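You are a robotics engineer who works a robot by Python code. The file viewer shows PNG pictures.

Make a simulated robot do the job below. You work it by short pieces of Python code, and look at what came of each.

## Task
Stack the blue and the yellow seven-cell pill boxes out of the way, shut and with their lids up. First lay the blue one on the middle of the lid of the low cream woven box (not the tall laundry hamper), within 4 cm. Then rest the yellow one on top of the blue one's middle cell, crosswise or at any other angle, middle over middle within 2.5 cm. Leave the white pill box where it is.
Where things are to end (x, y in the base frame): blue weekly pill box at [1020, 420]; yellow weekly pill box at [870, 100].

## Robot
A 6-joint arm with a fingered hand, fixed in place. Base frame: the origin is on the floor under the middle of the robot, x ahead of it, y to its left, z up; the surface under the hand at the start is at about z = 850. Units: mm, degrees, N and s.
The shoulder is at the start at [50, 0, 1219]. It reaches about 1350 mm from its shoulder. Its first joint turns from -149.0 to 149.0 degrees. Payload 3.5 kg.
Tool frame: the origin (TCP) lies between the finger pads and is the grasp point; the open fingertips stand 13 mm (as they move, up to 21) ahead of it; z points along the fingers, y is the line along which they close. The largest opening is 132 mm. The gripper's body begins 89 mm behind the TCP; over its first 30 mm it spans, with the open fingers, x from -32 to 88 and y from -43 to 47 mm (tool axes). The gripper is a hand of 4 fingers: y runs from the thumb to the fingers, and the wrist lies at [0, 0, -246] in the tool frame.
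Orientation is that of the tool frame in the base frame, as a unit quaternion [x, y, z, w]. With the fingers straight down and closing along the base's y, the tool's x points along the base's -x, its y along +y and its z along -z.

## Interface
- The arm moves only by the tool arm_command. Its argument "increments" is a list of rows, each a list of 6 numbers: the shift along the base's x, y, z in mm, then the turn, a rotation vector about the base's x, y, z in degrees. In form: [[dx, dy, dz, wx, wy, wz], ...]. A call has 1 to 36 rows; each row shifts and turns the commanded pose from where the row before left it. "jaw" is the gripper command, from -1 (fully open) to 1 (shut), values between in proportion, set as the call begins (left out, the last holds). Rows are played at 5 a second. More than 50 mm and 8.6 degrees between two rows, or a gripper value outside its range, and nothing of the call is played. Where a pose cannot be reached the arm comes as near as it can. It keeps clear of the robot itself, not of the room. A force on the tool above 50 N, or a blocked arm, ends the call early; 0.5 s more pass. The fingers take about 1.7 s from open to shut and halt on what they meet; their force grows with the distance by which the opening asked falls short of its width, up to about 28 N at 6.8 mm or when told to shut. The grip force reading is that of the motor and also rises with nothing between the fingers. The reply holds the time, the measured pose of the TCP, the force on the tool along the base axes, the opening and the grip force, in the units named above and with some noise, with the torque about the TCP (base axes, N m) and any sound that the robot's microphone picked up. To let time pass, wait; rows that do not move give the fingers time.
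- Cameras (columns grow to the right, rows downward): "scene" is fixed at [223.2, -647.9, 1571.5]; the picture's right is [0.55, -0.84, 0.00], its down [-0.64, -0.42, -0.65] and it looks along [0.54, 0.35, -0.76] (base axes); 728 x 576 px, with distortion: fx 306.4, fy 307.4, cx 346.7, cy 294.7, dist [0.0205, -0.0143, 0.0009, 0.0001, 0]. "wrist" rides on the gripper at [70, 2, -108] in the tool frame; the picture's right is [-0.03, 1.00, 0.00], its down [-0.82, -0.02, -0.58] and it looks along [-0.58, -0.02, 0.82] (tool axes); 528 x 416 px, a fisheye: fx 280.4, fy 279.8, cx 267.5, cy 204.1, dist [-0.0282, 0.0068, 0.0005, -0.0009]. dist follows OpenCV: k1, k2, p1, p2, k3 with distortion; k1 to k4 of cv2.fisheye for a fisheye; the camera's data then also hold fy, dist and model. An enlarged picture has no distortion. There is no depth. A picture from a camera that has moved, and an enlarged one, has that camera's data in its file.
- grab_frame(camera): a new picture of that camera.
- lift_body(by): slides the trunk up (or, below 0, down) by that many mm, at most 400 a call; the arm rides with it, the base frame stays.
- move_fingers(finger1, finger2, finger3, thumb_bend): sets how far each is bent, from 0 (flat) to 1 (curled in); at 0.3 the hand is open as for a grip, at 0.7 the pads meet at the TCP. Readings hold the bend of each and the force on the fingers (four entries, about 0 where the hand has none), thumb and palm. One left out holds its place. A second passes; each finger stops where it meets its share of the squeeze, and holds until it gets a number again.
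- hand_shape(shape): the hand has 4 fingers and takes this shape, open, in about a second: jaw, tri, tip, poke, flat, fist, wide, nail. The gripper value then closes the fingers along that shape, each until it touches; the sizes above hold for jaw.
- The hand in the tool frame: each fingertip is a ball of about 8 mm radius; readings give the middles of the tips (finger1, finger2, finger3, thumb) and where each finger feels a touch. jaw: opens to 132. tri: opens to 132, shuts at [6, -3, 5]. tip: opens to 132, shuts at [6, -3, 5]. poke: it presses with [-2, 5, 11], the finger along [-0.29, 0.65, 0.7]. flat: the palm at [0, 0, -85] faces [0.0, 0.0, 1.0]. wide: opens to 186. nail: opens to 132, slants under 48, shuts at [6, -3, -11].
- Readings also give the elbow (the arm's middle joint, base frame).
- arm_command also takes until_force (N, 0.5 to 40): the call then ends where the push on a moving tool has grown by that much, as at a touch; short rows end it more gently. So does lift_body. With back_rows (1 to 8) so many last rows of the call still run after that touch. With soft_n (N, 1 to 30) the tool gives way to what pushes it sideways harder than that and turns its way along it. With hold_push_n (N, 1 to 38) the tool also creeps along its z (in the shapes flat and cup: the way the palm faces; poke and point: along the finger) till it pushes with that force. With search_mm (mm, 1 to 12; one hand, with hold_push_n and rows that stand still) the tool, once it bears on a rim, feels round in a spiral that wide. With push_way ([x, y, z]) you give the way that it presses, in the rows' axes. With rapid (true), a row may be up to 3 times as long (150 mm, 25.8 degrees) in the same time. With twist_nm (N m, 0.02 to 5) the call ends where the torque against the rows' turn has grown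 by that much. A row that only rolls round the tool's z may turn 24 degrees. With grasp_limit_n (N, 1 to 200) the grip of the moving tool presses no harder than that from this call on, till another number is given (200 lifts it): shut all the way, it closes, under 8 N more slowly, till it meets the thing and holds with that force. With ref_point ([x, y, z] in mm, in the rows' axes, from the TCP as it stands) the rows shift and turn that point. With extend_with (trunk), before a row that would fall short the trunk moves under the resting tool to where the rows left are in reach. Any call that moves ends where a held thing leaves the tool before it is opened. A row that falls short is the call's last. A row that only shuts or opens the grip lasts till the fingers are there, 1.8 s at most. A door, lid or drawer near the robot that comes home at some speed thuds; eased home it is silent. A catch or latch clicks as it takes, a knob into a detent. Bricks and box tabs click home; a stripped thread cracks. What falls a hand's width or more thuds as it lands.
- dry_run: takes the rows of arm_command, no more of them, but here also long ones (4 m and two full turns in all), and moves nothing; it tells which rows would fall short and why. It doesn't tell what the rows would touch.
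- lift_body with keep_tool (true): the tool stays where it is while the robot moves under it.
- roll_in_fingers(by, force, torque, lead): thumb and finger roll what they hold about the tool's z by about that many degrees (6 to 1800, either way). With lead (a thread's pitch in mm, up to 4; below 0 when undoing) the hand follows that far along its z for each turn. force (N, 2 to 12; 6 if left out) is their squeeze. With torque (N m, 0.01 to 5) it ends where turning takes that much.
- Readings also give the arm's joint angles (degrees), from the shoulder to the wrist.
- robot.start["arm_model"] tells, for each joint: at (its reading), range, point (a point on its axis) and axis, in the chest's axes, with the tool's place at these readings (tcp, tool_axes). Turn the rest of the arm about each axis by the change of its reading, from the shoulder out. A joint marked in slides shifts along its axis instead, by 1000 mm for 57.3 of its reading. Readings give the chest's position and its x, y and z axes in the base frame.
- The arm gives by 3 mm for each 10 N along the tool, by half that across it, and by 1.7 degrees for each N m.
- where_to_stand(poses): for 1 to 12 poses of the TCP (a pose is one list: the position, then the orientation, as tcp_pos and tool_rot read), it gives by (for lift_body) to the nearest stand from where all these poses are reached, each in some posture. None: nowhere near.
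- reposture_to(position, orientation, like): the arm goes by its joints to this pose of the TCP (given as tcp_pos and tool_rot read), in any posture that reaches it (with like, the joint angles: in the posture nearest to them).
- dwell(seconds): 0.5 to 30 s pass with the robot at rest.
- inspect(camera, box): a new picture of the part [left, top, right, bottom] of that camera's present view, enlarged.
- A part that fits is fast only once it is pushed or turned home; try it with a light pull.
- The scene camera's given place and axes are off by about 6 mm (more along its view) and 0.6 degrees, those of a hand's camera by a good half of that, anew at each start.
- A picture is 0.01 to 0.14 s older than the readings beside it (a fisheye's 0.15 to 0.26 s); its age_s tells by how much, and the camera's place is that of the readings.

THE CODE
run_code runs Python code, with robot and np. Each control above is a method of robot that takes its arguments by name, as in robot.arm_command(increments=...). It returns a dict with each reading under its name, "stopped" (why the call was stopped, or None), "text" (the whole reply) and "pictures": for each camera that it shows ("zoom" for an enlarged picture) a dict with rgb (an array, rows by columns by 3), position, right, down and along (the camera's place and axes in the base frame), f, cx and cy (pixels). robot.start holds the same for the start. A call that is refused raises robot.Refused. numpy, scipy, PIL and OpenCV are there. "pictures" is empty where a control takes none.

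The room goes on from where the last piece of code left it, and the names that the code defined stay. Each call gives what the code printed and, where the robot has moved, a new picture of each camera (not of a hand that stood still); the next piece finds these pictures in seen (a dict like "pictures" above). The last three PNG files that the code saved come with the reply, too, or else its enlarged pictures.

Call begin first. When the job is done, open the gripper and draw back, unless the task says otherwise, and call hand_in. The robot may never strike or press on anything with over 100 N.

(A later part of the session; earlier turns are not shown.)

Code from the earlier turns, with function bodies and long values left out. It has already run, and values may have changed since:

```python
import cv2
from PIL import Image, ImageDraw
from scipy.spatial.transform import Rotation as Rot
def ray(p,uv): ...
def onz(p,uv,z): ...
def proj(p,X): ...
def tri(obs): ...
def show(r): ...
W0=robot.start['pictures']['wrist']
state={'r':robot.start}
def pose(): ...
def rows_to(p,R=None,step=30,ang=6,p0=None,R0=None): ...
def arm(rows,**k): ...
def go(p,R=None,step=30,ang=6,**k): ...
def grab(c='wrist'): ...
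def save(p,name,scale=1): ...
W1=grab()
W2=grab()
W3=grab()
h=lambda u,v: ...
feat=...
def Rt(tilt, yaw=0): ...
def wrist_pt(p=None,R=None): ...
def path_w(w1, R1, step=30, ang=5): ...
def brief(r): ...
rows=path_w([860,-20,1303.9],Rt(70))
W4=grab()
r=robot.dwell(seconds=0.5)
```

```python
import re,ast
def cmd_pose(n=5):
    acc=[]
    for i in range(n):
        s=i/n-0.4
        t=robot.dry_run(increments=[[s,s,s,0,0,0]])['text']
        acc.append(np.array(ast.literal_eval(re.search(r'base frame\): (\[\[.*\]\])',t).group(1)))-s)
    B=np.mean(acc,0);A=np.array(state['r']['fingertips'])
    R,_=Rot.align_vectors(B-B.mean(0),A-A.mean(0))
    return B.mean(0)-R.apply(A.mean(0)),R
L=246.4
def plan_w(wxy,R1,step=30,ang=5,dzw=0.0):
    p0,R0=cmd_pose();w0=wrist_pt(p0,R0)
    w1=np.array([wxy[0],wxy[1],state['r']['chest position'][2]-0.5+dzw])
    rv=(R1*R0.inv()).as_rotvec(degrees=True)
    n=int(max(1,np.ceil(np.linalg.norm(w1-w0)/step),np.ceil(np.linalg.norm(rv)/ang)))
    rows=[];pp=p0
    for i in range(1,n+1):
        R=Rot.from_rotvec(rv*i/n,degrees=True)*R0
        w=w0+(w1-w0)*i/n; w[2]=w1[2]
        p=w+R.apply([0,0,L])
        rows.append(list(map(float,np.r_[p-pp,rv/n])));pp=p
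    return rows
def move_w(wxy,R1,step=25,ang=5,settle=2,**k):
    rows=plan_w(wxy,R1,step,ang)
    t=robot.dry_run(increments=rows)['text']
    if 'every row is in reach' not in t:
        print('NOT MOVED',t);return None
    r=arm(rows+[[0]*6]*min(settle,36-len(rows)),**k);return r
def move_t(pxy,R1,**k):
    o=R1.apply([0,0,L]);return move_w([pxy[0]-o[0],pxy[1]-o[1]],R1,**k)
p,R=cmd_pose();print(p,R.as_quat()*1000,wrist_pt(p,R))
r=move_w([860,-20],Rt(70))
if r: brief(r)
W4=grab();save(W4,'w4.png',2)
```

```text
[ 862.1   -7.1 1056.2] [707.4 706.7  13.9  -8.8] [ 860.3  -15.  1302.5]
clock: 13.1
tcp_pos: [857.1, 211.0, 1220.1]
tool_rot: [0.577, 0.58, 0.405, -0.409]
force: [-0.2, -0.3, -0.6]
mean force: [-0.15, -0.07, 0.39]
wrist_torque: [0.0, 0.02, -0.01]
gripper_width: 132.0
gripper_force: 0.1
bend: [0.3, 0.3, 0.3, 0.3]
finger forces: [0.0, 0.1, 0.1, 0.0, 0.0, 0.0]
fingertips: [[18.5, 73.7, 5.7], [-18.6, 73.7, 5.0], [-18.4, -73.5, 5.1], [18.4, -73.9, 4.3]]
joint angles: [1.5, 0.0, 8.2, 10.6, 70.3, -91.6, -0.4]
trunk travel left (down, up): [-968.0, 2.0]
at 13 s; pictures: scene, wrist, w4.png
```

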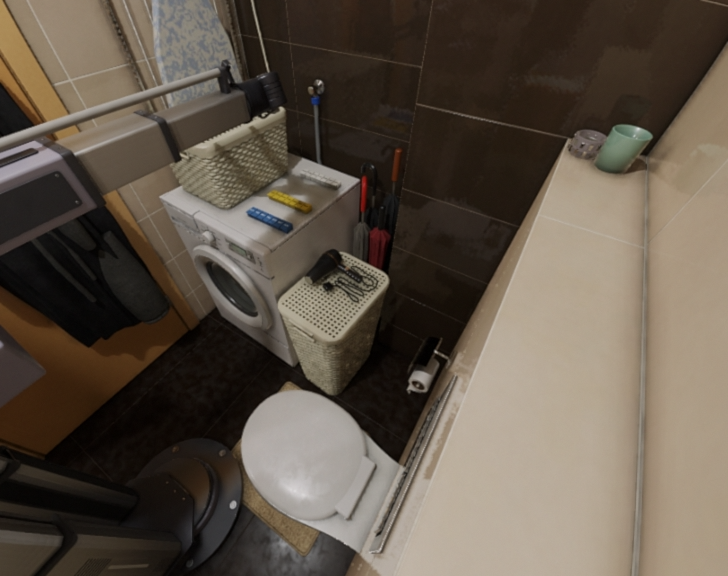

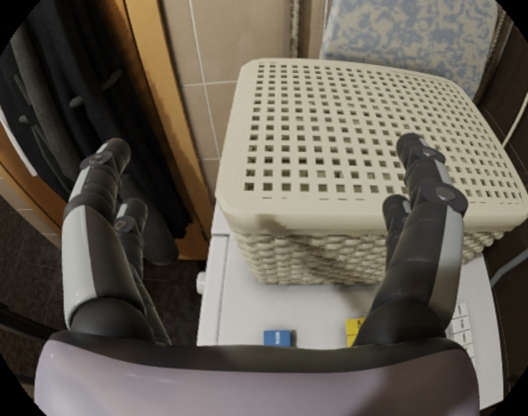

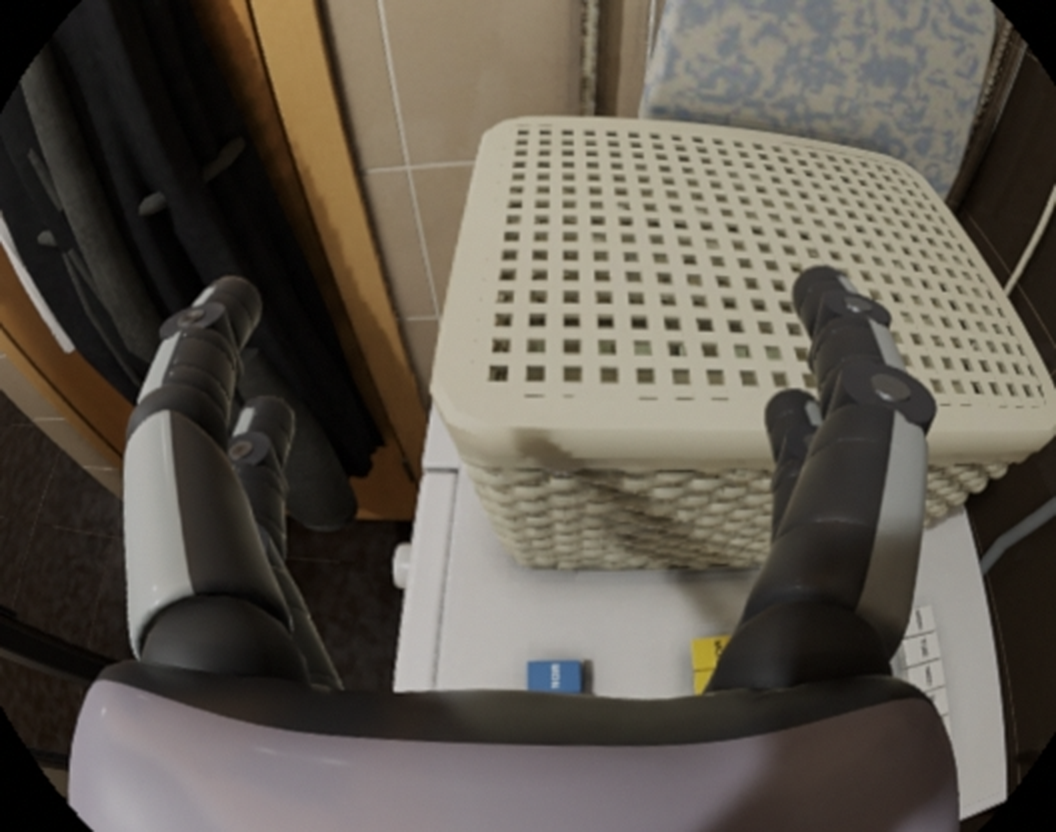

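```python
r=move_w([1020,-20],Rt(70))
if r: brief(r)
W5=grab();save(W5,'w5.png',2)
r=move_w([1020,100],Rt(70))
if r: brief(r)
W6=grab();save(W6,'w6.png',2)
```

```text
clock: 15.0
tcp_pos: [1020.7, 209.2, 1218.2]
tool_rot: [0.576, 0.582, 0.405, -0.408]
force: [0.4, 0.5, -0.5]
mean force: [0.3, -0.17, 0.12]
wrist_torque: [-0.01, -0.01, 0.0]
gripper_width: 132.0
gripper_force: 0.1
bend: [0.3, 0.3, 0.3, 0.3]
finger forces: [0.1, 0.1, 0.0, 0.1, 0.0, 0.1]
fingertips: [[18.5, 73.7, 5.7], [-18.6, 73.7, 5.0], [-18.4, -73.5, 5.1], [18.4, -73.9, 4.3]]
joint angles: [1.2, 0.0, 13.0, 15.2, 70.1, -91.5, -0.6]
trunk travel left (down, up): [-968.0, 2.0]
clock: 16.5
tcp_pos: [1020.6, 332.5, 1220.5]
tool_rot: [0.577, 0.583, 0.403, -0.407]
force: [-0.4, -0.2, 0.1]
mean force: [0.24, 0.42, -0.19]
wrist_torque: [0.01, 0.02, 0.03]
gripper_width: 132.0
gripper_force: 0.0
bend: [0.3, 0.3, 0.3, 0.3]
finger forces: [0.0, 0.1, 0.1, 0.0, 0.0, 0.1]
fingertips: [[18.5, 73.7, 5.7], [-18.6, 73.7, 5.0], [-18.4, -73.5, 5.1], [18.4, -73.9, 4.3]]
joint angles: [-5.9, 0.0, 13.1, 15.3, 69.8, -84.8, 1.9]
trunk travel left (down, up): [-968.0, 2.0]
at 16 s; pictures: scene, wrist, w5.png, w6.png
```

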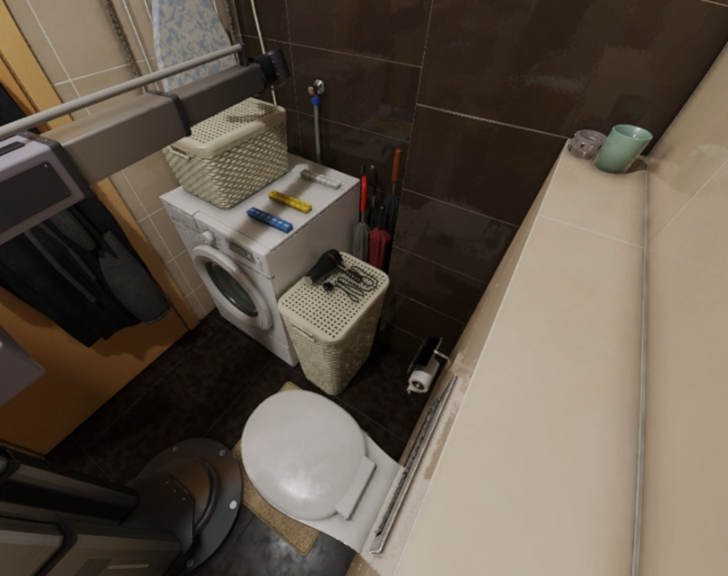

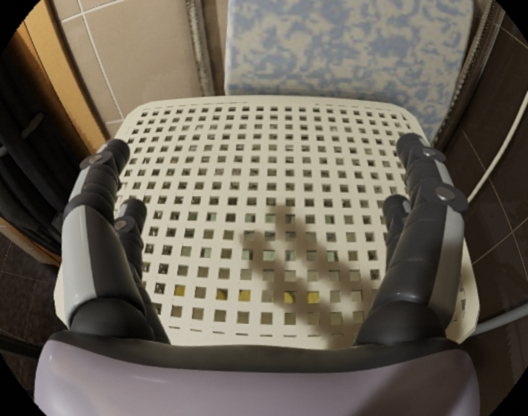

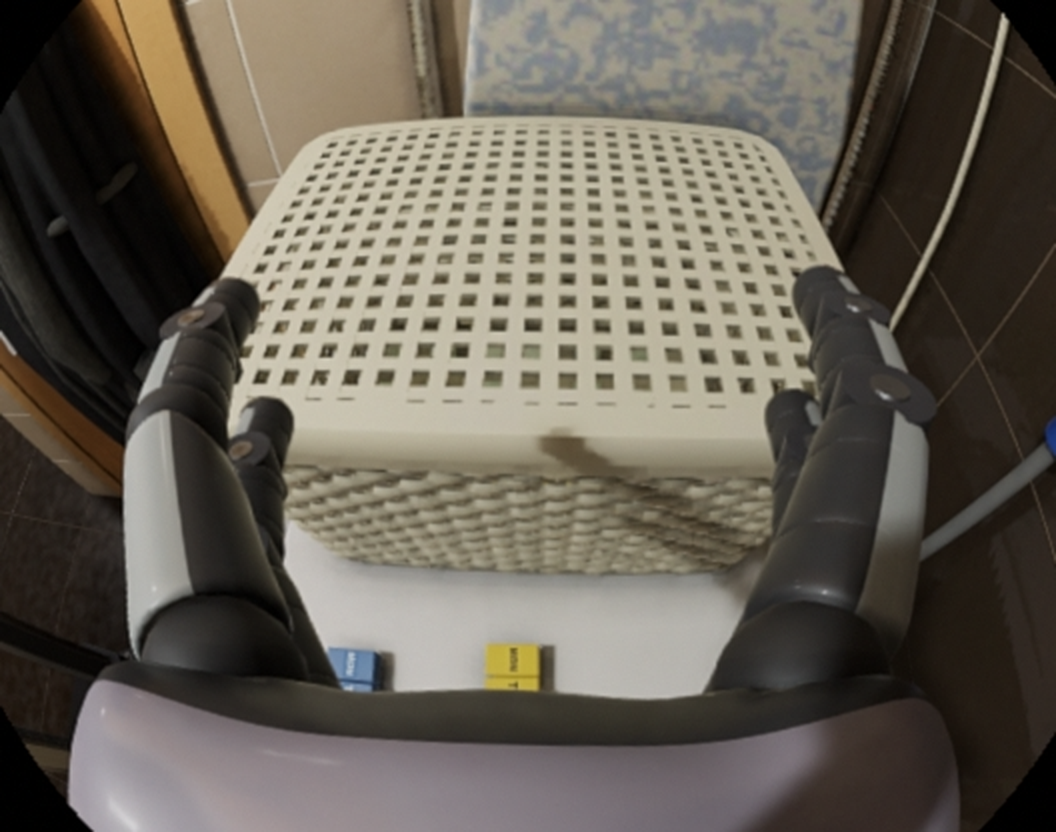

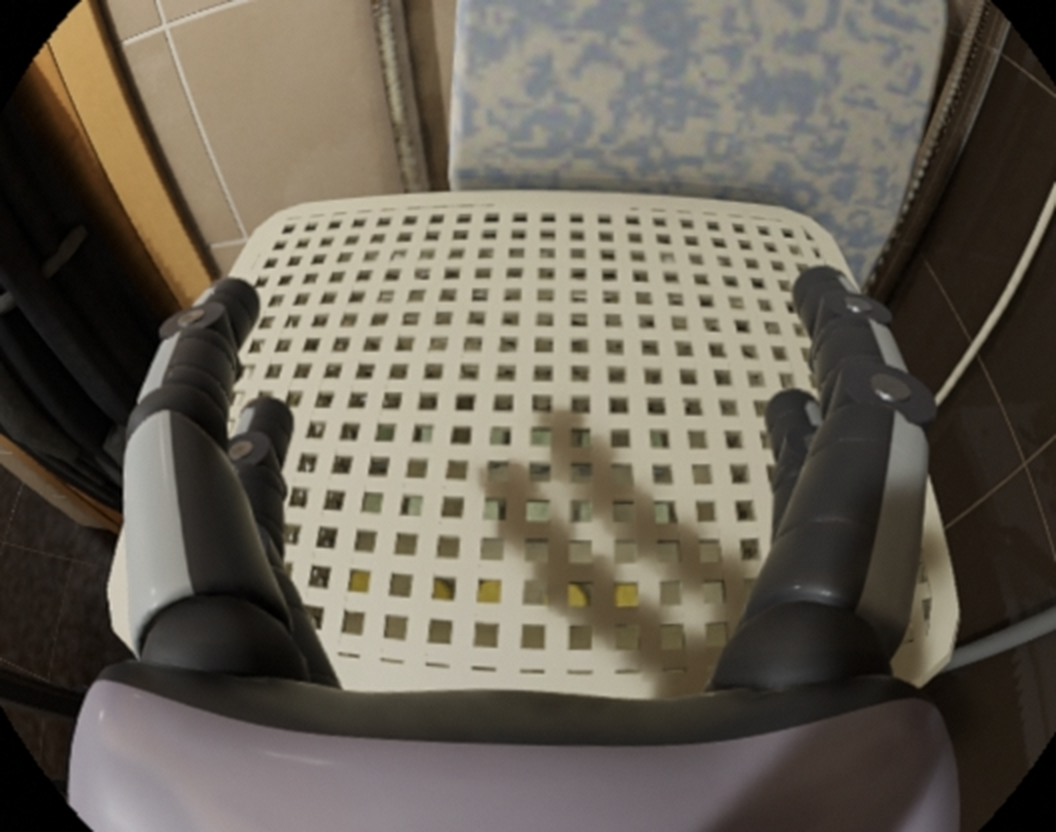

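```python
def ortho(p,z,x0,x1,y0,y1,s=1.0):
    xs=np.arange(x0,x1,1/s);ys=np.arange(y1,y0,-1/s)
    X,Y=np.meshgrid(xs,ys)
    uv=proj(p,np.c_[X.ravel(),Y.ravel(),np.full(X.size,z)]).reshape(X.shape+(2,)).astype(np.float32)
    return cv2.remap(np.ascontiguousarray(p['rgb']),uv[...,0],uv[...,1],cv2.INTER_CUBIC)
def gridimg(im,x0,x1,y0,y1,s,d=50):
    I=Image.fromarray(im);D=ImageDraw.Draw(I)
    for x in range(int(np.ceil(x0/d)*d),int(x1),d):
        D.line([((x-x0)*s,0),((x-x0)*s,I.height)],fill=(255,0,0),width=1);D.text(((x-x0)*s+2,2),str(x),fill=(255,0,0))
    for y in range(int(np.ceil(y0/d)*d),int(y1),d):
        D.line([(0,(y1-y)*s),(I.width,(y1-y)*s)],fill=(255,0,0),width=1);D.text((2,(y1-y)*s+2),str(y),fill=(255,0,0))
    return np.array(I)
def ncc(a,b):
    a=a.mean(2);b=b.mean(2);a=a-cv2.GaussianBlur(a,(0,0),8);b=b-cv2.GaussianBlur(b,(0,0),8)
    return float((a*b).sum()/np.sqrt((a*a).sum()*(b*b).sum()))
for z in range(1050,1111,4):
    o=[ortho(p,z,900,1000,330,520) for p in (W4,W5,W6)]
    print(z,round(ncc(o[0],o[1]),2),round(ncc(o[1],o[2]),2),round(ncc(o[0],o[2]),2))
print(tri([(W4,h(498,373)),(W5,h(260,377))]))
print(tri([(W4,h(523,131)),(W5,h(332,144)),(W6,h(289,229))]))
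```

```text
1050 0.93 -0.15 -0.21
1054 0.69 -0.27 -0.29
1058 0.34 -0.22 -0.26
1062 -0.04 -0.03 -0.3
1066 -0.35 0.23 -0.36
1070 -0.27 0.48 -0.15
1074 0.1 0.75 0.24
1078 0.48 0.89 0.6
1082 0.83 0.82 0.63
1086 0.72 0.57 0.19
1090 0.29 0.26 -0.18
1094 -0.14 -0.06 -0.34
1098 -0.34 -0.21 -0.37
1102 -0.01 -0.06 -0.14
1106 0.46 0.27 0.39
1110 0.74 0.66 0.89
(array([ 830.5,  351.2, 1051.7]), [0.2, 0.2])
(array([ 847. ,  556.7, 1113.1]), [0.5, 0.9, 1.1])
at 16 s; pictures: none, as the robot has not moved
```

```python
S1=grab('scene')
for z in (1080,1110):
    o=[gridimg(ortho(p,z,780,1260,230,630,1.1),780,1260,230,630,1.1) for p in (W4,W5,W6,S1)]
    save(np.vstack([np.hstack(o[:2]),np.hstack(o[2:])]),f'o{z}.png')
```

```text
at 16 s; pictures: o1080.png, o1110.png
```

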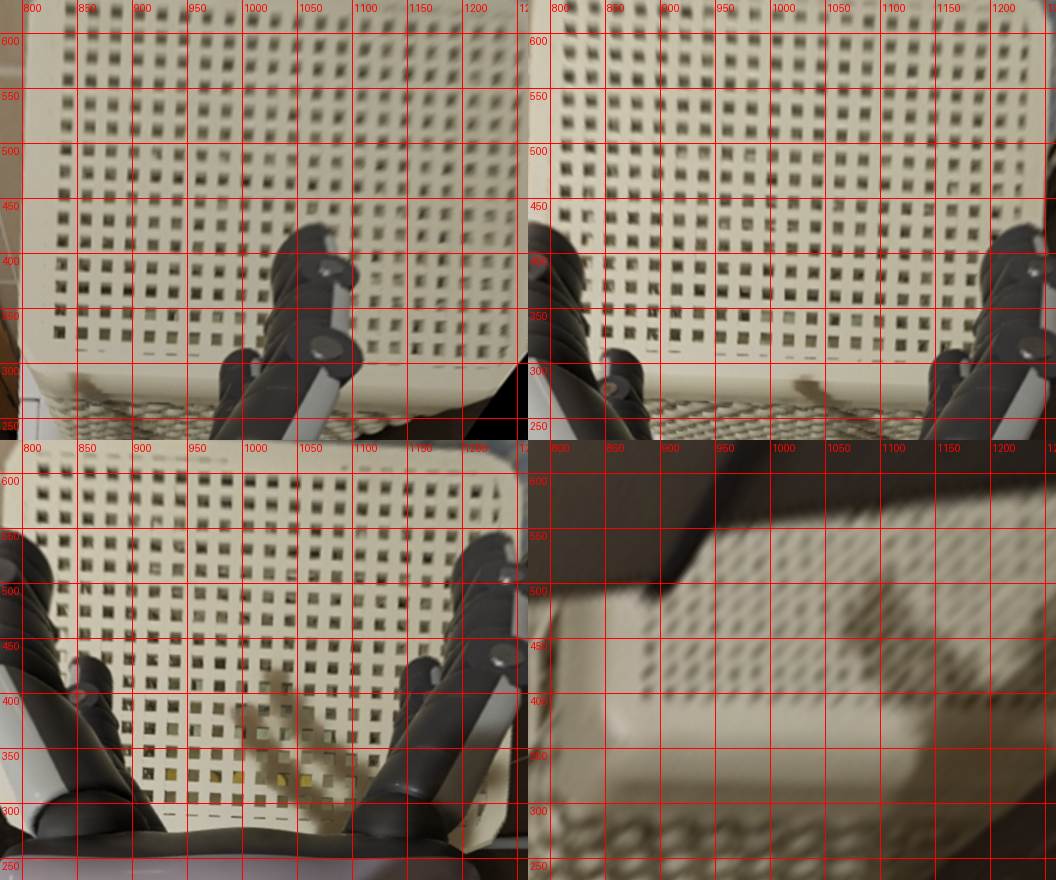

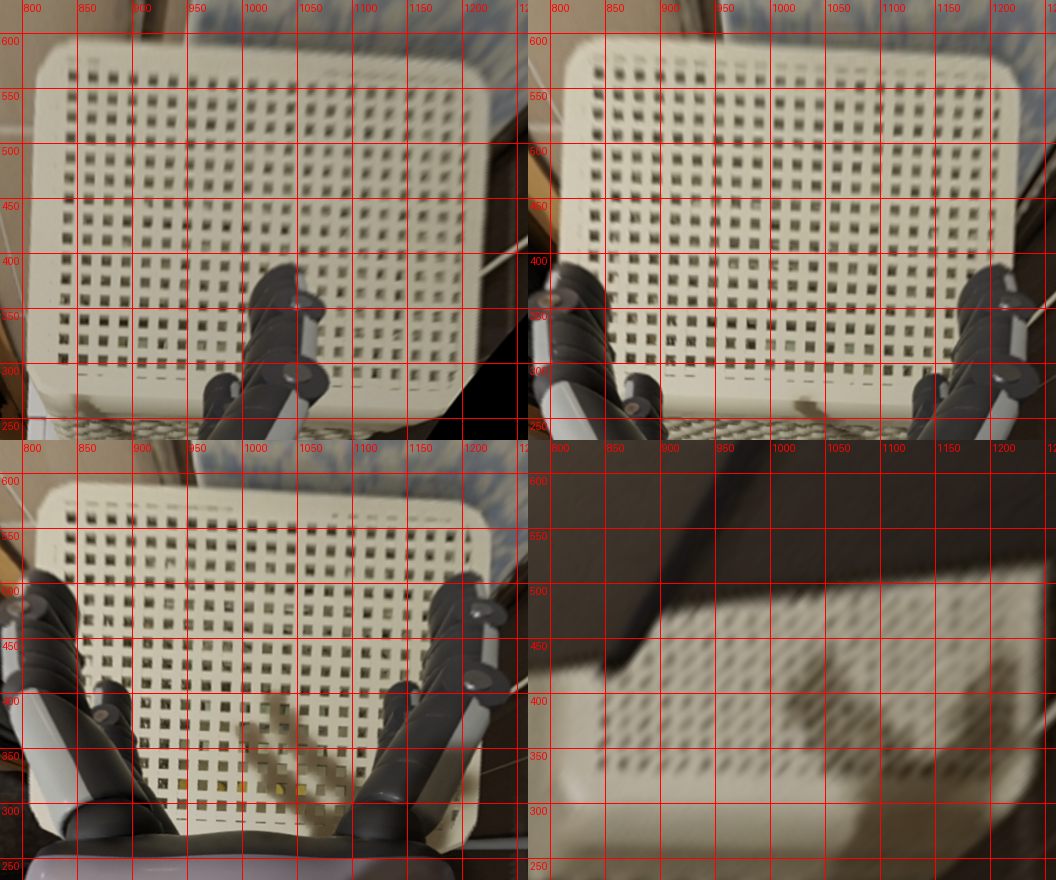

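```python
r=move_w([865,-130],Rt(60));brief(r)
def tool_ortho(p,xp,s=4):
    P,R=pose()
    ys=np.arange(-90,90,1/s);zs=np.arange(30,-90,-1/s)
    Y,Z=np.meshgrid(ys,zs)
    X=P+R.apply(np.c_[np.full(Y.size,xp),Y.ravel(),Z.ravel()])
    uv=proj(p,X).reshape(Y.shape+(2,)).astype(np.float32)
    im=cv2.remap(np.ascontiguousarray(p['rgb']),uv[...,0],uv[...,1],cv2.INTER_CUBIC)
    return gridimg(im,-90,90,-90,30,s,20)
ims=[]
for j in (0.0,0.4):
    r=arm([[0]*6]*6,jaw=j);print(j,r['gripper_width'],r['bend'],r['fingertips'])
    robot.dwell(seconds=0.5)
    W=grab();ims.append(tool_ortho(W,18))
save(np.vstack(ims),'f.png')
r_=robot.inspect(camera='wrist',box=[150,100,380,330])
```

```text
clock: 19.6
tcp_pos: [865.5, 84.1, 1182.0]
tool_rot: [0.61, 0.612, 0.354, -0.356]
force: [0.0, -0.8, -0.6]
mean force: [-0.15, -0.28, 0.01]
wrist_torque: [-0.04, -0.02, 0.01]
gripper_width: 132.0
gripper_force: 0.0
bend: [0.3, 0.3, 0.3, 0.3]
finger forces: [0.0, 0.2, 0.0, 0.0, 0.0, 0.1]
fingertips: [[18.5, 73.7, 5.7], [-18.6, 73.7, 5.0], [-18.4, -73.5, 5.1], [18.4, -73.9, 4.3]]
joint angles: [9.1, 0.0, 9.0, 11.0, 60.0, -98.2, -4.6]
trunk travel left (down, up): [-968.0, 2.0]
0.0 65.1 [0.5, 0.5, 0.5, 0.5] [[18.8, 40.4, 4.8], [-17.9, 41.3, 5.5], [-18.5, -39.5, 5.3], [17.9, -41.4, 5.7]]
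0.4 39.9 [0.58, 0.58, 0.58, 0.58] [[18.0, 27.9, 5.0], [-17.1, 27.2, 5.1], [-19.3, -28.1, 5.2], [18.0, -28.1, 4.5]]
at 26 s; pictures: scene, wrist, f.png
```

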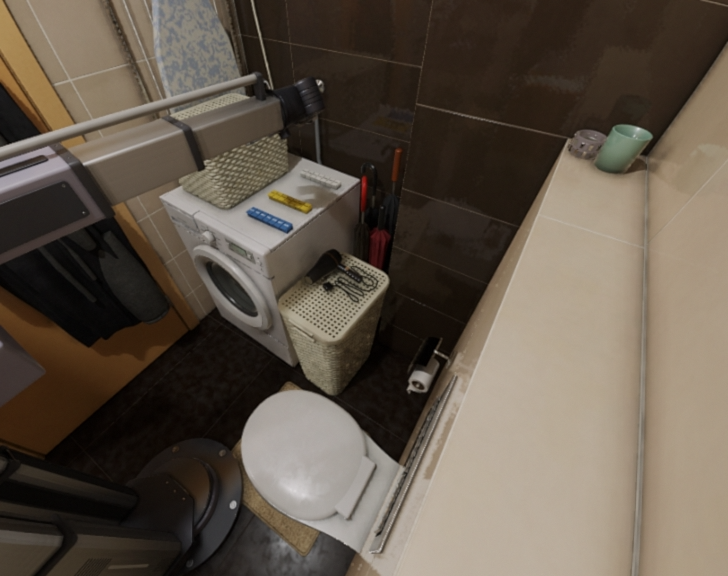

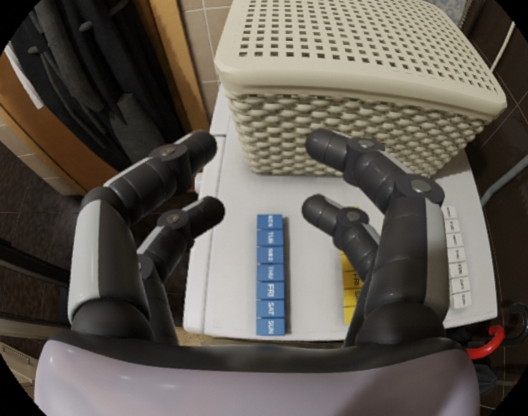

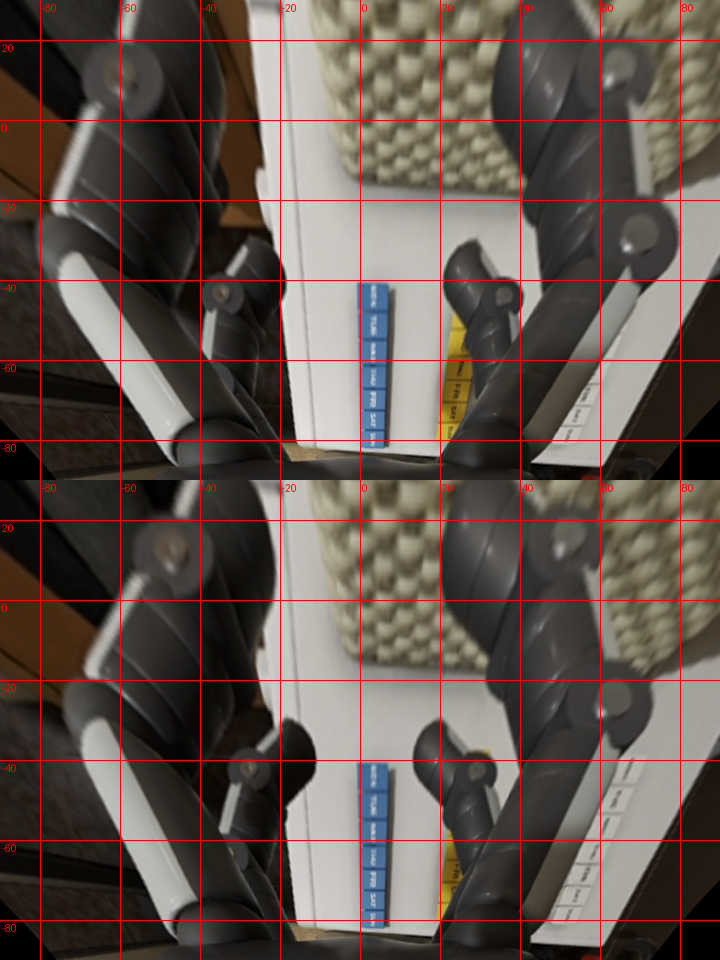

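```python
save(tool_ortho(W,-18,6),'f.png')
r=arm([[0]*6]*4,jaw=-0.2)
r=move_w([865,-300],Rt(60));brief(r)
r=robot.lift_body(by=-200);state['r']=r;brief(r)
robot.dwell(seconds=0.5)
W7=grab()
print(proj(W7,[[865,2,860],[865,196,860]]))
```

```text
clock: 29.7
tcp_pos: [868.1, -85.6, 1181.0]
tool_rot: [0.613, 0.609, 0.356, -0.355]
force: [-0.5, 0.4, 0.0]
mean force: [-0.2, -0.4, 0.19]
wrist_torque: [-0.01, 0.05, 0.01]
gripper_width: 78.6
gripper_force: 0.2
bend: [0.46, 0.46, 0.46, 0.47]
finger forces: [0.1, 0.0, 0.0, 0.1, 0.1, 0.0]
fingertips: [[18.2, 46.9, 5.3], [-18.4, 46.8, 4.7], [-17.3, -45.9, 5.5], [18.2, -46.5, 4.7]]
joint angles: [20.2, 0.0, 10.2, 12.1, 58.9, -107.4, -10.1]
trunk travel left (down, up): [-968.0, 2.0]
clock: 32.5
tcp_pos: [866.2, -85.1, 980.6]
tool_rot: [0.614, 0.61, 0.353, -0.353]
force: [-0.5, 0.1, 0.0]
wrist_torque: [0.01, 0.01, -0.01]
gripper_width: 78.6
gripper_force: 0.2
bend: [0.46, 0.46, 0.46, 0.47]
finger forces: [0.0, 0.0, 0.0, 0.0, 0.1, 0.1]
fingertips: [[18.2, 46.9, 5.3], [-18.4, 46.8, 4.7], [-17.3, -45.9, 5.5], [18.2, -46.5, 4.7]]
joint angles: [20.1, 0.0, 10.2, 12.1, 58.4, -107.2, -10.1]
trunk travel left (down, up): [-768.0, 202.0]
[[266.5 169.3]
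 [264.6  55.7]]
at 33 s; pictures: scene, wrist, f.png
```

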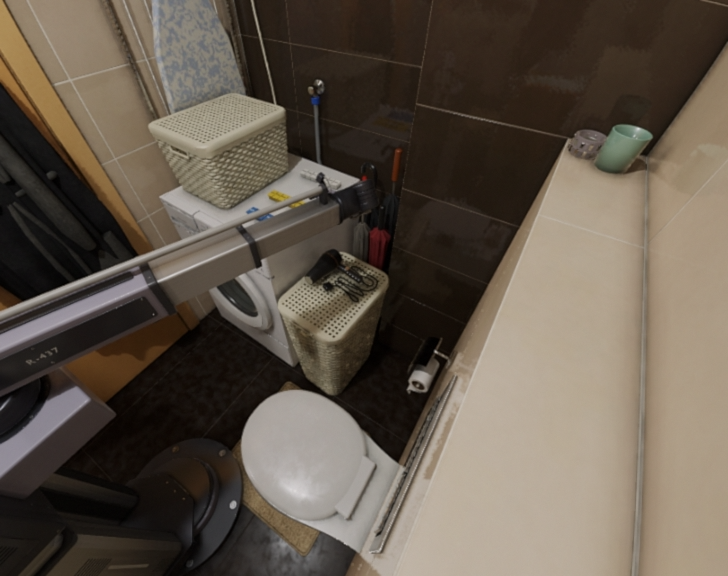

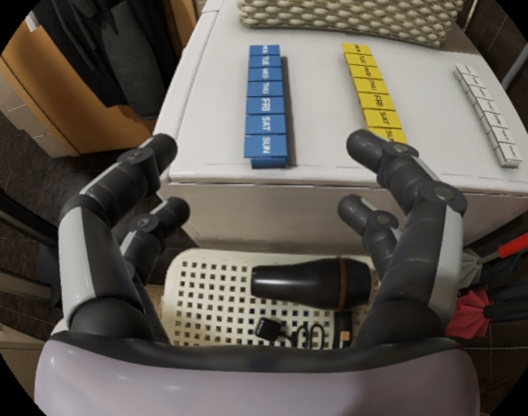

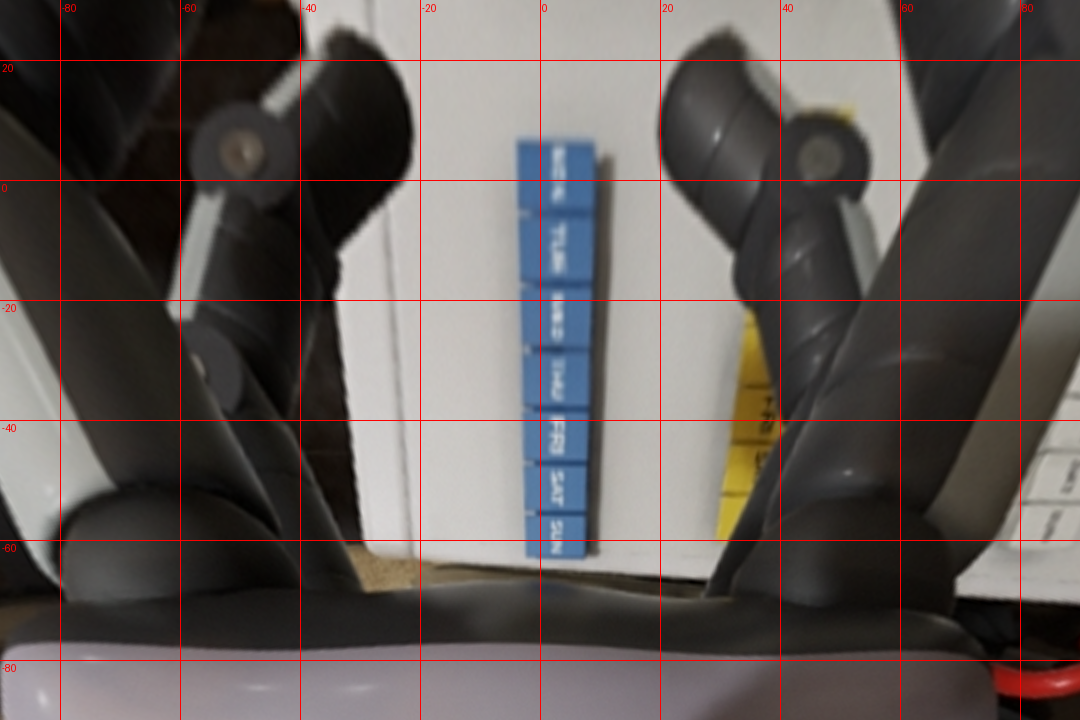

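```python
r=robot.lift_body(by=-85);state['r']=r
r=move_w([862,-265],Rt(60));brief(r)
robot.dwell(seconds=0.5)
W8=grab()
uv=proj(W8,[[865,2,860]])[0];print(uv)
r_=robot.inspect(camera='wrist',box=[int(uv[0]-55),int(uv[1]-65),int(uv[0]+55),int(uv[1]+45)]);Z8=r_['pictures']['zoom']
print({a:b for a,b in Z8.items() if a!='rgb'})
```

```text
clock: 35.4
tcp_pos: [863.7, -51.1, 896.9]
tool_rot: [0.615, 0.61, 0.354, -0.353]
force: [1.0, 0.6, 0.1]
mean force: [-0.15, 0.32, 0.08]
wrist_torque: [0.02, 0.01, 0.0]
gripper_width: 78.6
gripper_force: 0.0
bend: [0.46, 0.46, 0.46, 0.47]
finger forces: [0.1, 0.0, 0.0, 0.1, 0.1, 0.0]
fingertips: [[18.2, 46.9, 5.3], [-18.4, 46.8, 4.7], [-17.3, -45.9, 5.5], [18.2, -46.5, 4.7]]
joint angles: [18.0, 0.0, 9.8, 11.7, 58.7, -105.4, -9.0]
trunk travel left (down, up): [-683.0, 287.0]
[267.2 146.9]
{'position': array([ 867.1, -109. , 1010.2]), 'right': array([ 1., -0., -0.]), 'down': array([-0. , -0.9, -0.4]), 'along': array([-0. ,  0.4, -0.9]), 'f': 1216.3, 'cx': 266.1, 'cy': 584.9, 'age_s': 0.213}
at 36 s; pictures: scene, wrist, 108_zoom.png
```

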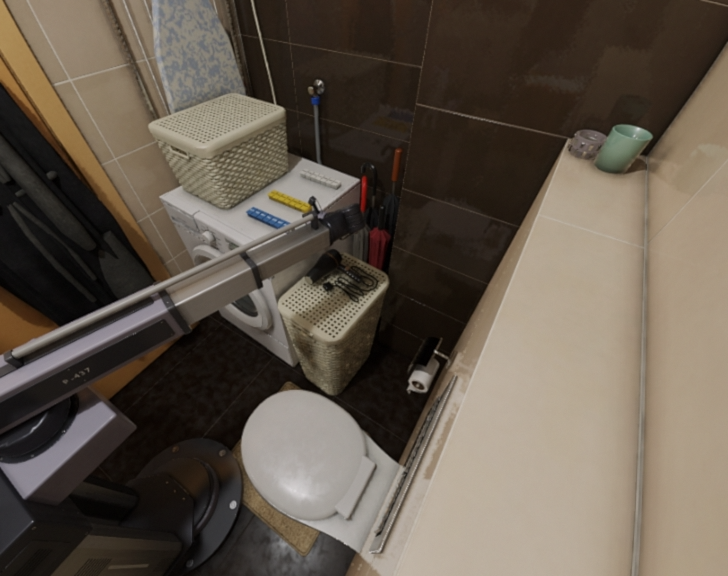

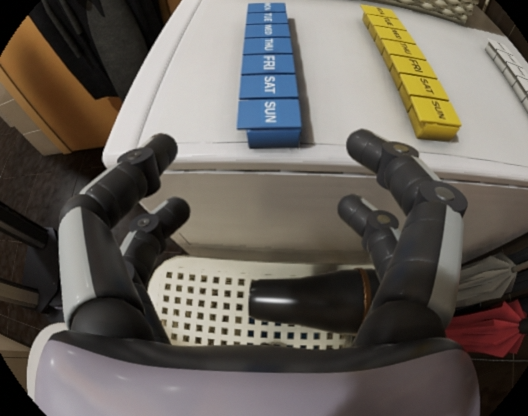

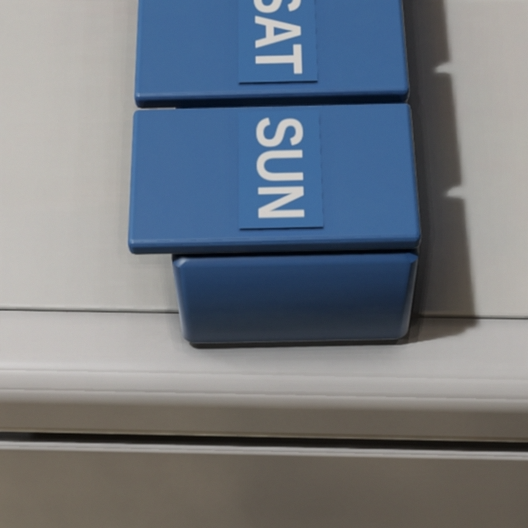

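```python
def ony(p,uv,y):
    o,d=ray(p,uv); return o+d*(y-o[1])/d[1]
print(tri([(Z8,(128,240)),(W3,h(360,179)),(W2,h(335,25)),(W7,(244,157)),(W1,h(261,16))]))
print(tri([(Z8,(420,238)),(W3,h(367,248)),(W2,h(341,97)),(W7,(287,155)),(W1,h(269,114))]))
for y in (0,3,6):
    print(y)
    for n,uv in dict(tabtop=(128,240),tabbot=(130,253),hingetop=(420,238),bodyTL=(172,257),bodyTR=(418,255),bodyBL=(186,345),bodyBR=(408,340)).items():
        print('  ',n,ony(Z8,uv,y))
```

```text
(array([844.3,   5.5, 876.9]), [2.2, 3.1, 0.9, 0.5, 0.9])
(array([884.5,   4.8, 877.5]), [2.5, 3.7, 1.3, 1.5, 0.8])
0
   tabtop [847.5   0.  883.7]
   tabbot [847.4   0.  881.1]
   hingetop [886.2   0.  882.4]
   bodyTL [853.    0.  880.1]
   bodyTR [886.2   0.  879. ]
   bodyBL [853.2   0.  860.2]
   bodyBR [886.4   0.  859.9]
3
   tabtop [847.    3.  880.2]
   tabbot [846.9   3.  877.6]
   hingetop [886.7   3.  878.9]
   bodyTL [852.6   3.  876.5]
   bodyTR [886.7   3.  875.4]
   bodyBL [852.8   3.  856.1]
   bodyBR [886.9   3.  855.8]
6
   tabtop [846.4   6.  876.8]
   tabbot [846.4   6.  874. ]
   hingetop [887.2   6.  875.4]
   bodyTL [852.2   6.  872.9]
   bodyTR [887.3   6.  871.8]
   bodyBL [852.4   6.  852. ]
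   bodyBR [887.5   6.  851.6]
at 36 s; pictures: none, as the robot has not moved
```

```python
def lift(by,**k):
    r=robot.lift_body(by=by,**k);state['r']=r;return r
def rest(t=0.5):
    r=robot.dwell(seconds=t);state['r']=r;return r
def tips():
    P,R=pose();return P+R.apply(np.array(state['r']['fingertips']))
def move_ball(bxy,R1,**k):
    o=R1.apply([-18,0,5]);return move_t([bxy[0]-o[0],bxy[1]-o[1]],R1,**k)
def zoomat(X,half=60,cam='wrist',p=None):
    p=p or grab(cam);uv=proj(p,[X])[0];H,Wd=p['rgb'].shape[:2]
    l=int(np.clip(uv[0]-half,0,Wd-2*half));t=int(np.clip(uv[1]-half,0,H-2*half))
    return robot.inspect(camera=cam,box=[l,t,l+2*half,t+2*half])['pictures']['zoom']
lift(25)
r=move_ball([870,102],Rt(60),step=20);brief(r)
rest();print(tips())
W9=grab()
save(gridimg(ortho(W9,875,800,940,-20,230,4),800,940,-20,230,4,20),'o.png')
```

```text
clock: 38.9
tcp_pos: [873.6, 104.9, 920.5]
tool_rot: [0.614, 0.61, 0.354, -0.354]
force: [-1.1, 0.5, 0.4]
mean force: [-0.25, 0.27, -0.13]
wrist_torque: [0.0, 0.01, 0.0]
gripper_width: 78.6
gripper_force: 0.0
bend: [0.46, 0.46, 0.46, 0.47]
finger forces: [0.0, 0.0, 0.0, 0.0, 0.0, 0.0]
fingertips: [[18.2, 46.9, 5.3], [-18.4, 46.8, 4.7], [-17.3, -45.9, 5.5], [18.2, -46.5, 4.7]]
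joint angles: [7.5, 0.0, 9.1, 10.9, 59.9, -96.4, -3.5]
trunk travel left (down, up): [-708.0, 262.0]
[[920.5 118.1 933.6]
 [920.2  99.4 902.2]
 [827.5 101.1 903. ]
 [827.1 118.1 934.2]]
at 39 s; pictures: scene, wrist, o.png
```

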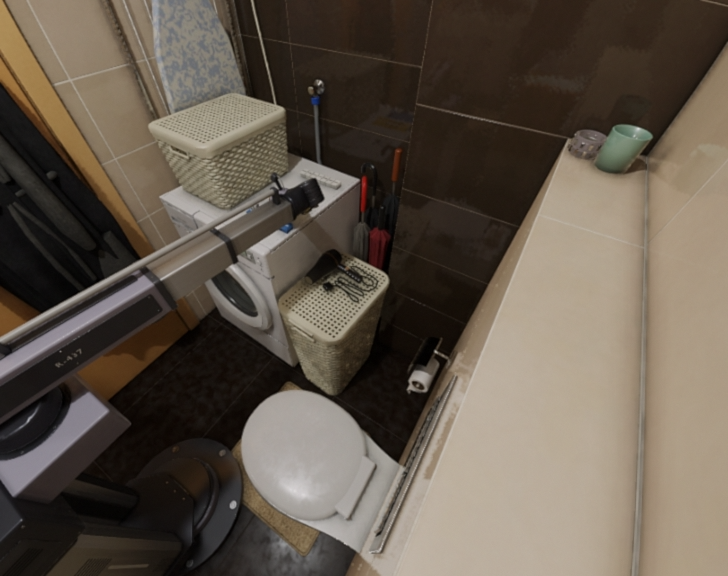

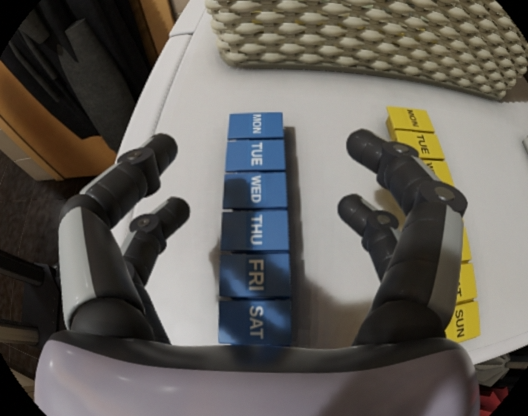

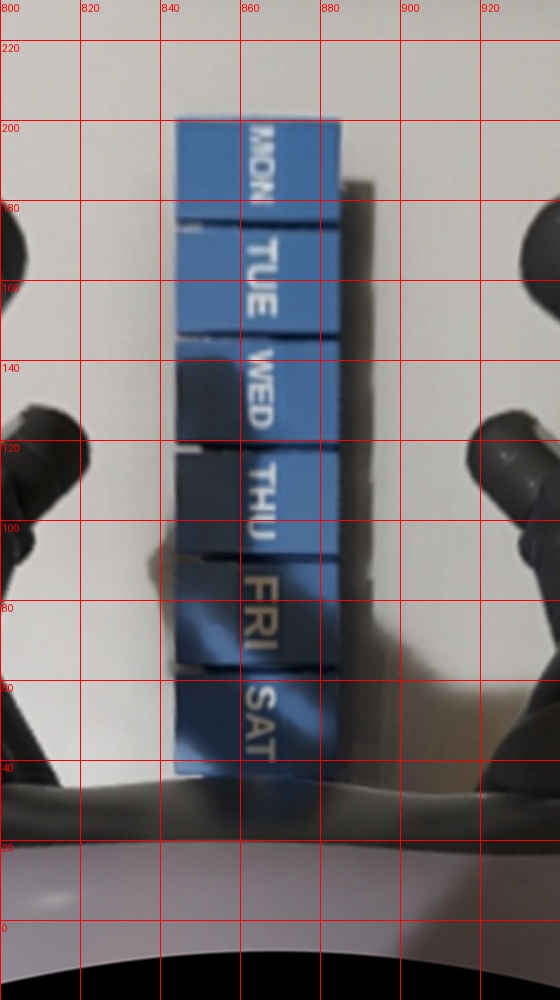

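```python
print(pose()[0],W9['position'],W9['right']*100,W9['along']*100)
print(proj(W9,tips()))
I=Image.fromarray(W9['rgb']).resize((528*3,416*3),Image.LANCZOS);D=ImageDraw.Draw(I)
for t in tips():
    uv=proj(W9,[t])[0]*3+1;rr=8/np.linalg.norm(t-W9['position'])*280*3
    D.ellipse([uv[0]-rr,uv[1]-rr,uv[0]+rr,uv[1]+rr],outline=(255,0,0))
I.crop((300,300,1300,900)).save('t.png')
print(cmd_pose()[0])
```

```text
[873.5 104.7 920.6] [ 875.3   47.3 1034.6] [100.   -1.6  -2.4] [ -1.6  42.1 -90.7]
[[369.1 154.2]
 [357.7 218. ]
 [181.5 218.7]
 [165.7 159. ]]
[870.  106.6 920.1]
at 39 s; pictures: scene, wrist, t.png
```

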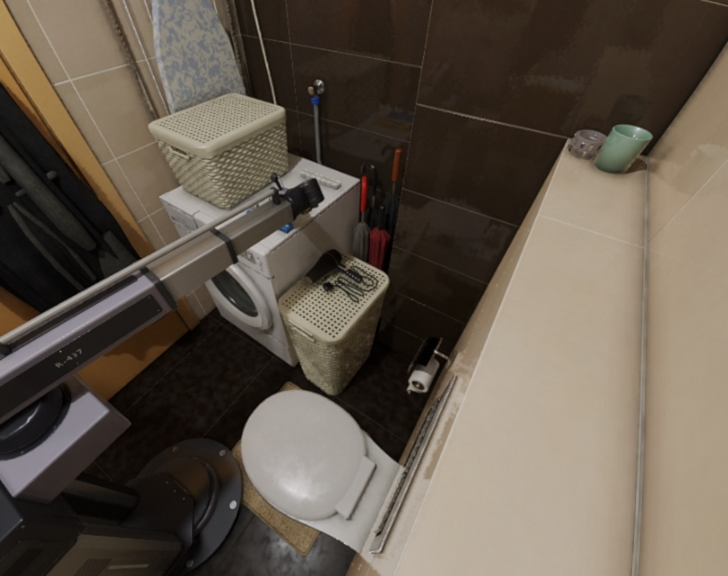

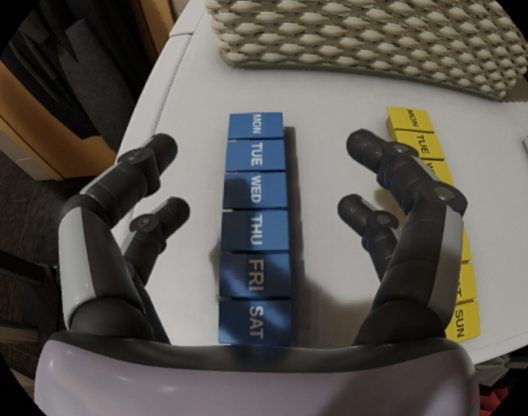

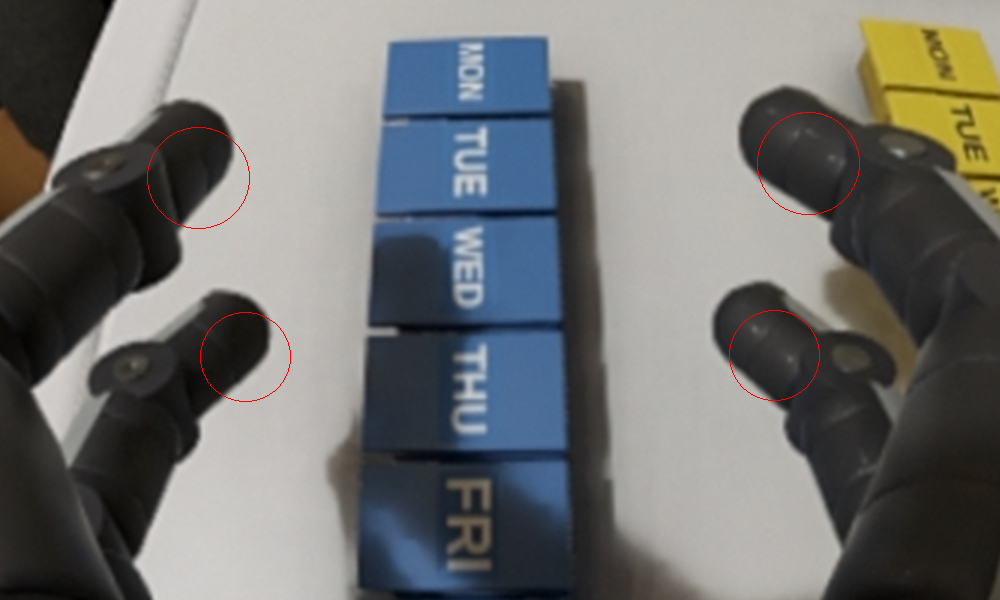

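```python
def ball():
    t=tips();return (t[1]+t[2])/2
def trim(bxy,n=3,tol=0.8):
    for i in range(n):
        P,R=pose();e=np.array(bxy)-(P+R.apply([-18,0,5]))[:2]
        if np.linalg.norm(e)<tol: break
        arm([[float(e[0]),float(e[1]),0,0,0,0]]+[[0]*6]*3)
    P,R=pose();print('ball',P+R.apply([-18,0,5]))
trim([870.5,100])
r=lift(-30);rest();print(ball(),state['r']['mean force'])
trim([870.5,100])
r=lift(-16,until_force=2);brief(r);rest();print(tips(),state['r']['mean force'],state['r']['finger forces'])
```

```text
ball [869.4 100.  902.5]
[870.2 100.5 872.6] [0.49, 0.01, 0.08]
ball [871.7 100.2 873.1]
clock: 48.0
tcp_pos: [870.3, 105.6, 877.1]
tool_rot: [0.614, 0.611, 0.355, -0.353]
force: [0.0, 1.1, 0.1]
wrist_torque: [0.0, 0.0, -0.01]
gripper_width: 78.6
gripper_force: 0.0
bend: [0.46, 0.46, 0.46, 0.47]
finger forces: [0.0, 0.5, 0.0, 0.1, 0.0, 0.0]
fingertips: [[18.2, 46.9, 5.3], [-17.6, 47.9, 5.1], [-17.3, -45.9, 5.5], [18.2, -46.5, 4.7]]
touch: [-, [-23.5, 49.9, 13.8], -, -]
joint angles: [7.5, 0.0, 9.1, 10.8, 59.9, -96.3, -3.6]
trunk travel left (down, up): [-665.0, 305.0]
stopped: the force on the tool changed by as much as was asked; the commanded pose is now the measured one
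[[917.3 119.  890.1]
 [918.2 101.  859.2]
 [823.2 101.6 859.2]
 [823.9 119.  890.4]] [0.18, -0.19, 1.62] [0.1, 1.4, 0.1, 0.0, 0.0, 0.0]
at 49 s; pictures: scene, wrist
```

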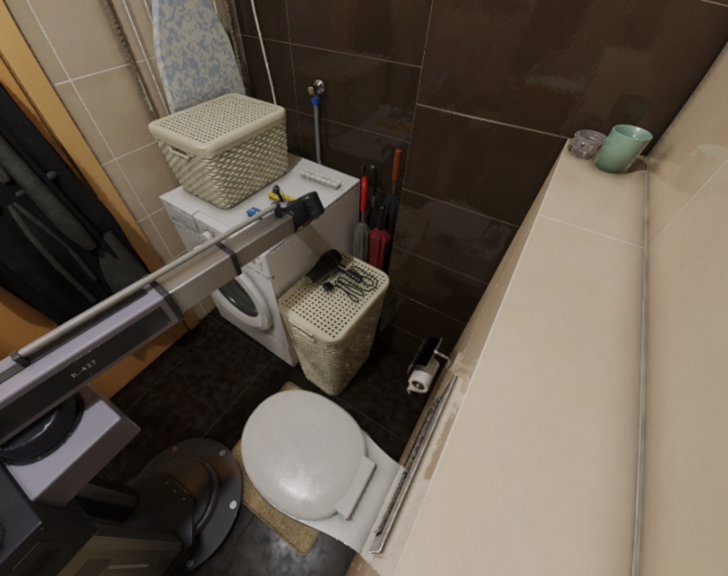

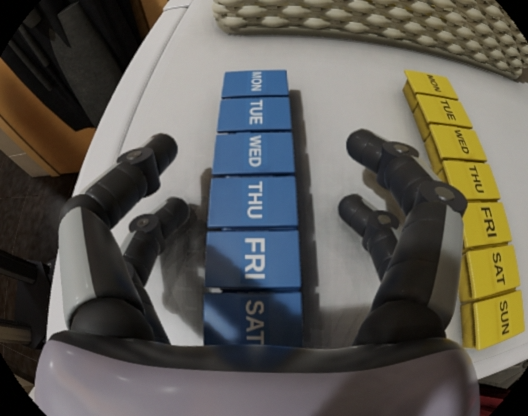

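```python
r=lift(2);rest();print(ball(),state['r']['mean force'],state['r']['finger forces'])
r=arm([[0]*6]*5,jaw=0.27,grasp_limit_n=6);brief(r);print(tips())
r_=robot.inspect(camera='wrist',box=[170,110,350,290])
```

```text
[871.9 101.4 861.2] [-0.16, 0.26, -0.06] [0.0, 0.1, 0.1, 0.0, 0.0, 0.1]
clock: 51.6
tcp_pos: [871.6, 105.7, 879.0]
tool_rot: [0.614, 0.61, 0.355, -0.354]
force: [0.1, -0.6, 0.7]
mean force: [-0.02, 0.05, 0.21]
wrist_torque: [0.02, -0.02, -0.02]
gripper_width: 48.9
gripper_force: 0.1
bend: [0.56, 0.56, 0.56, 0.55]
finger forces: [0.0, 0.1, 0.0, 0.0, 0.0, 0.0]
fingertips: [[18.4, 31.9, 4.5], [-18.0, 32.4, 4.5], [-17.5, -32.5, 5.6], [18.3, -32.1, 4.7]]
joint angles: [7.5, 0.0, 9.1, 10.9, 59.9, -96.4, -3.5]
trunk travel left (down, up): [-667.0, 303.0]
[[903.6 118.6 892.7]
 [903.9 100.5 861.1]
 [839.1 102.  861.1]
 [839.6 119.1 892.6]]
at 52 s; pictures: scene, wrist, 141_zoom.png
```

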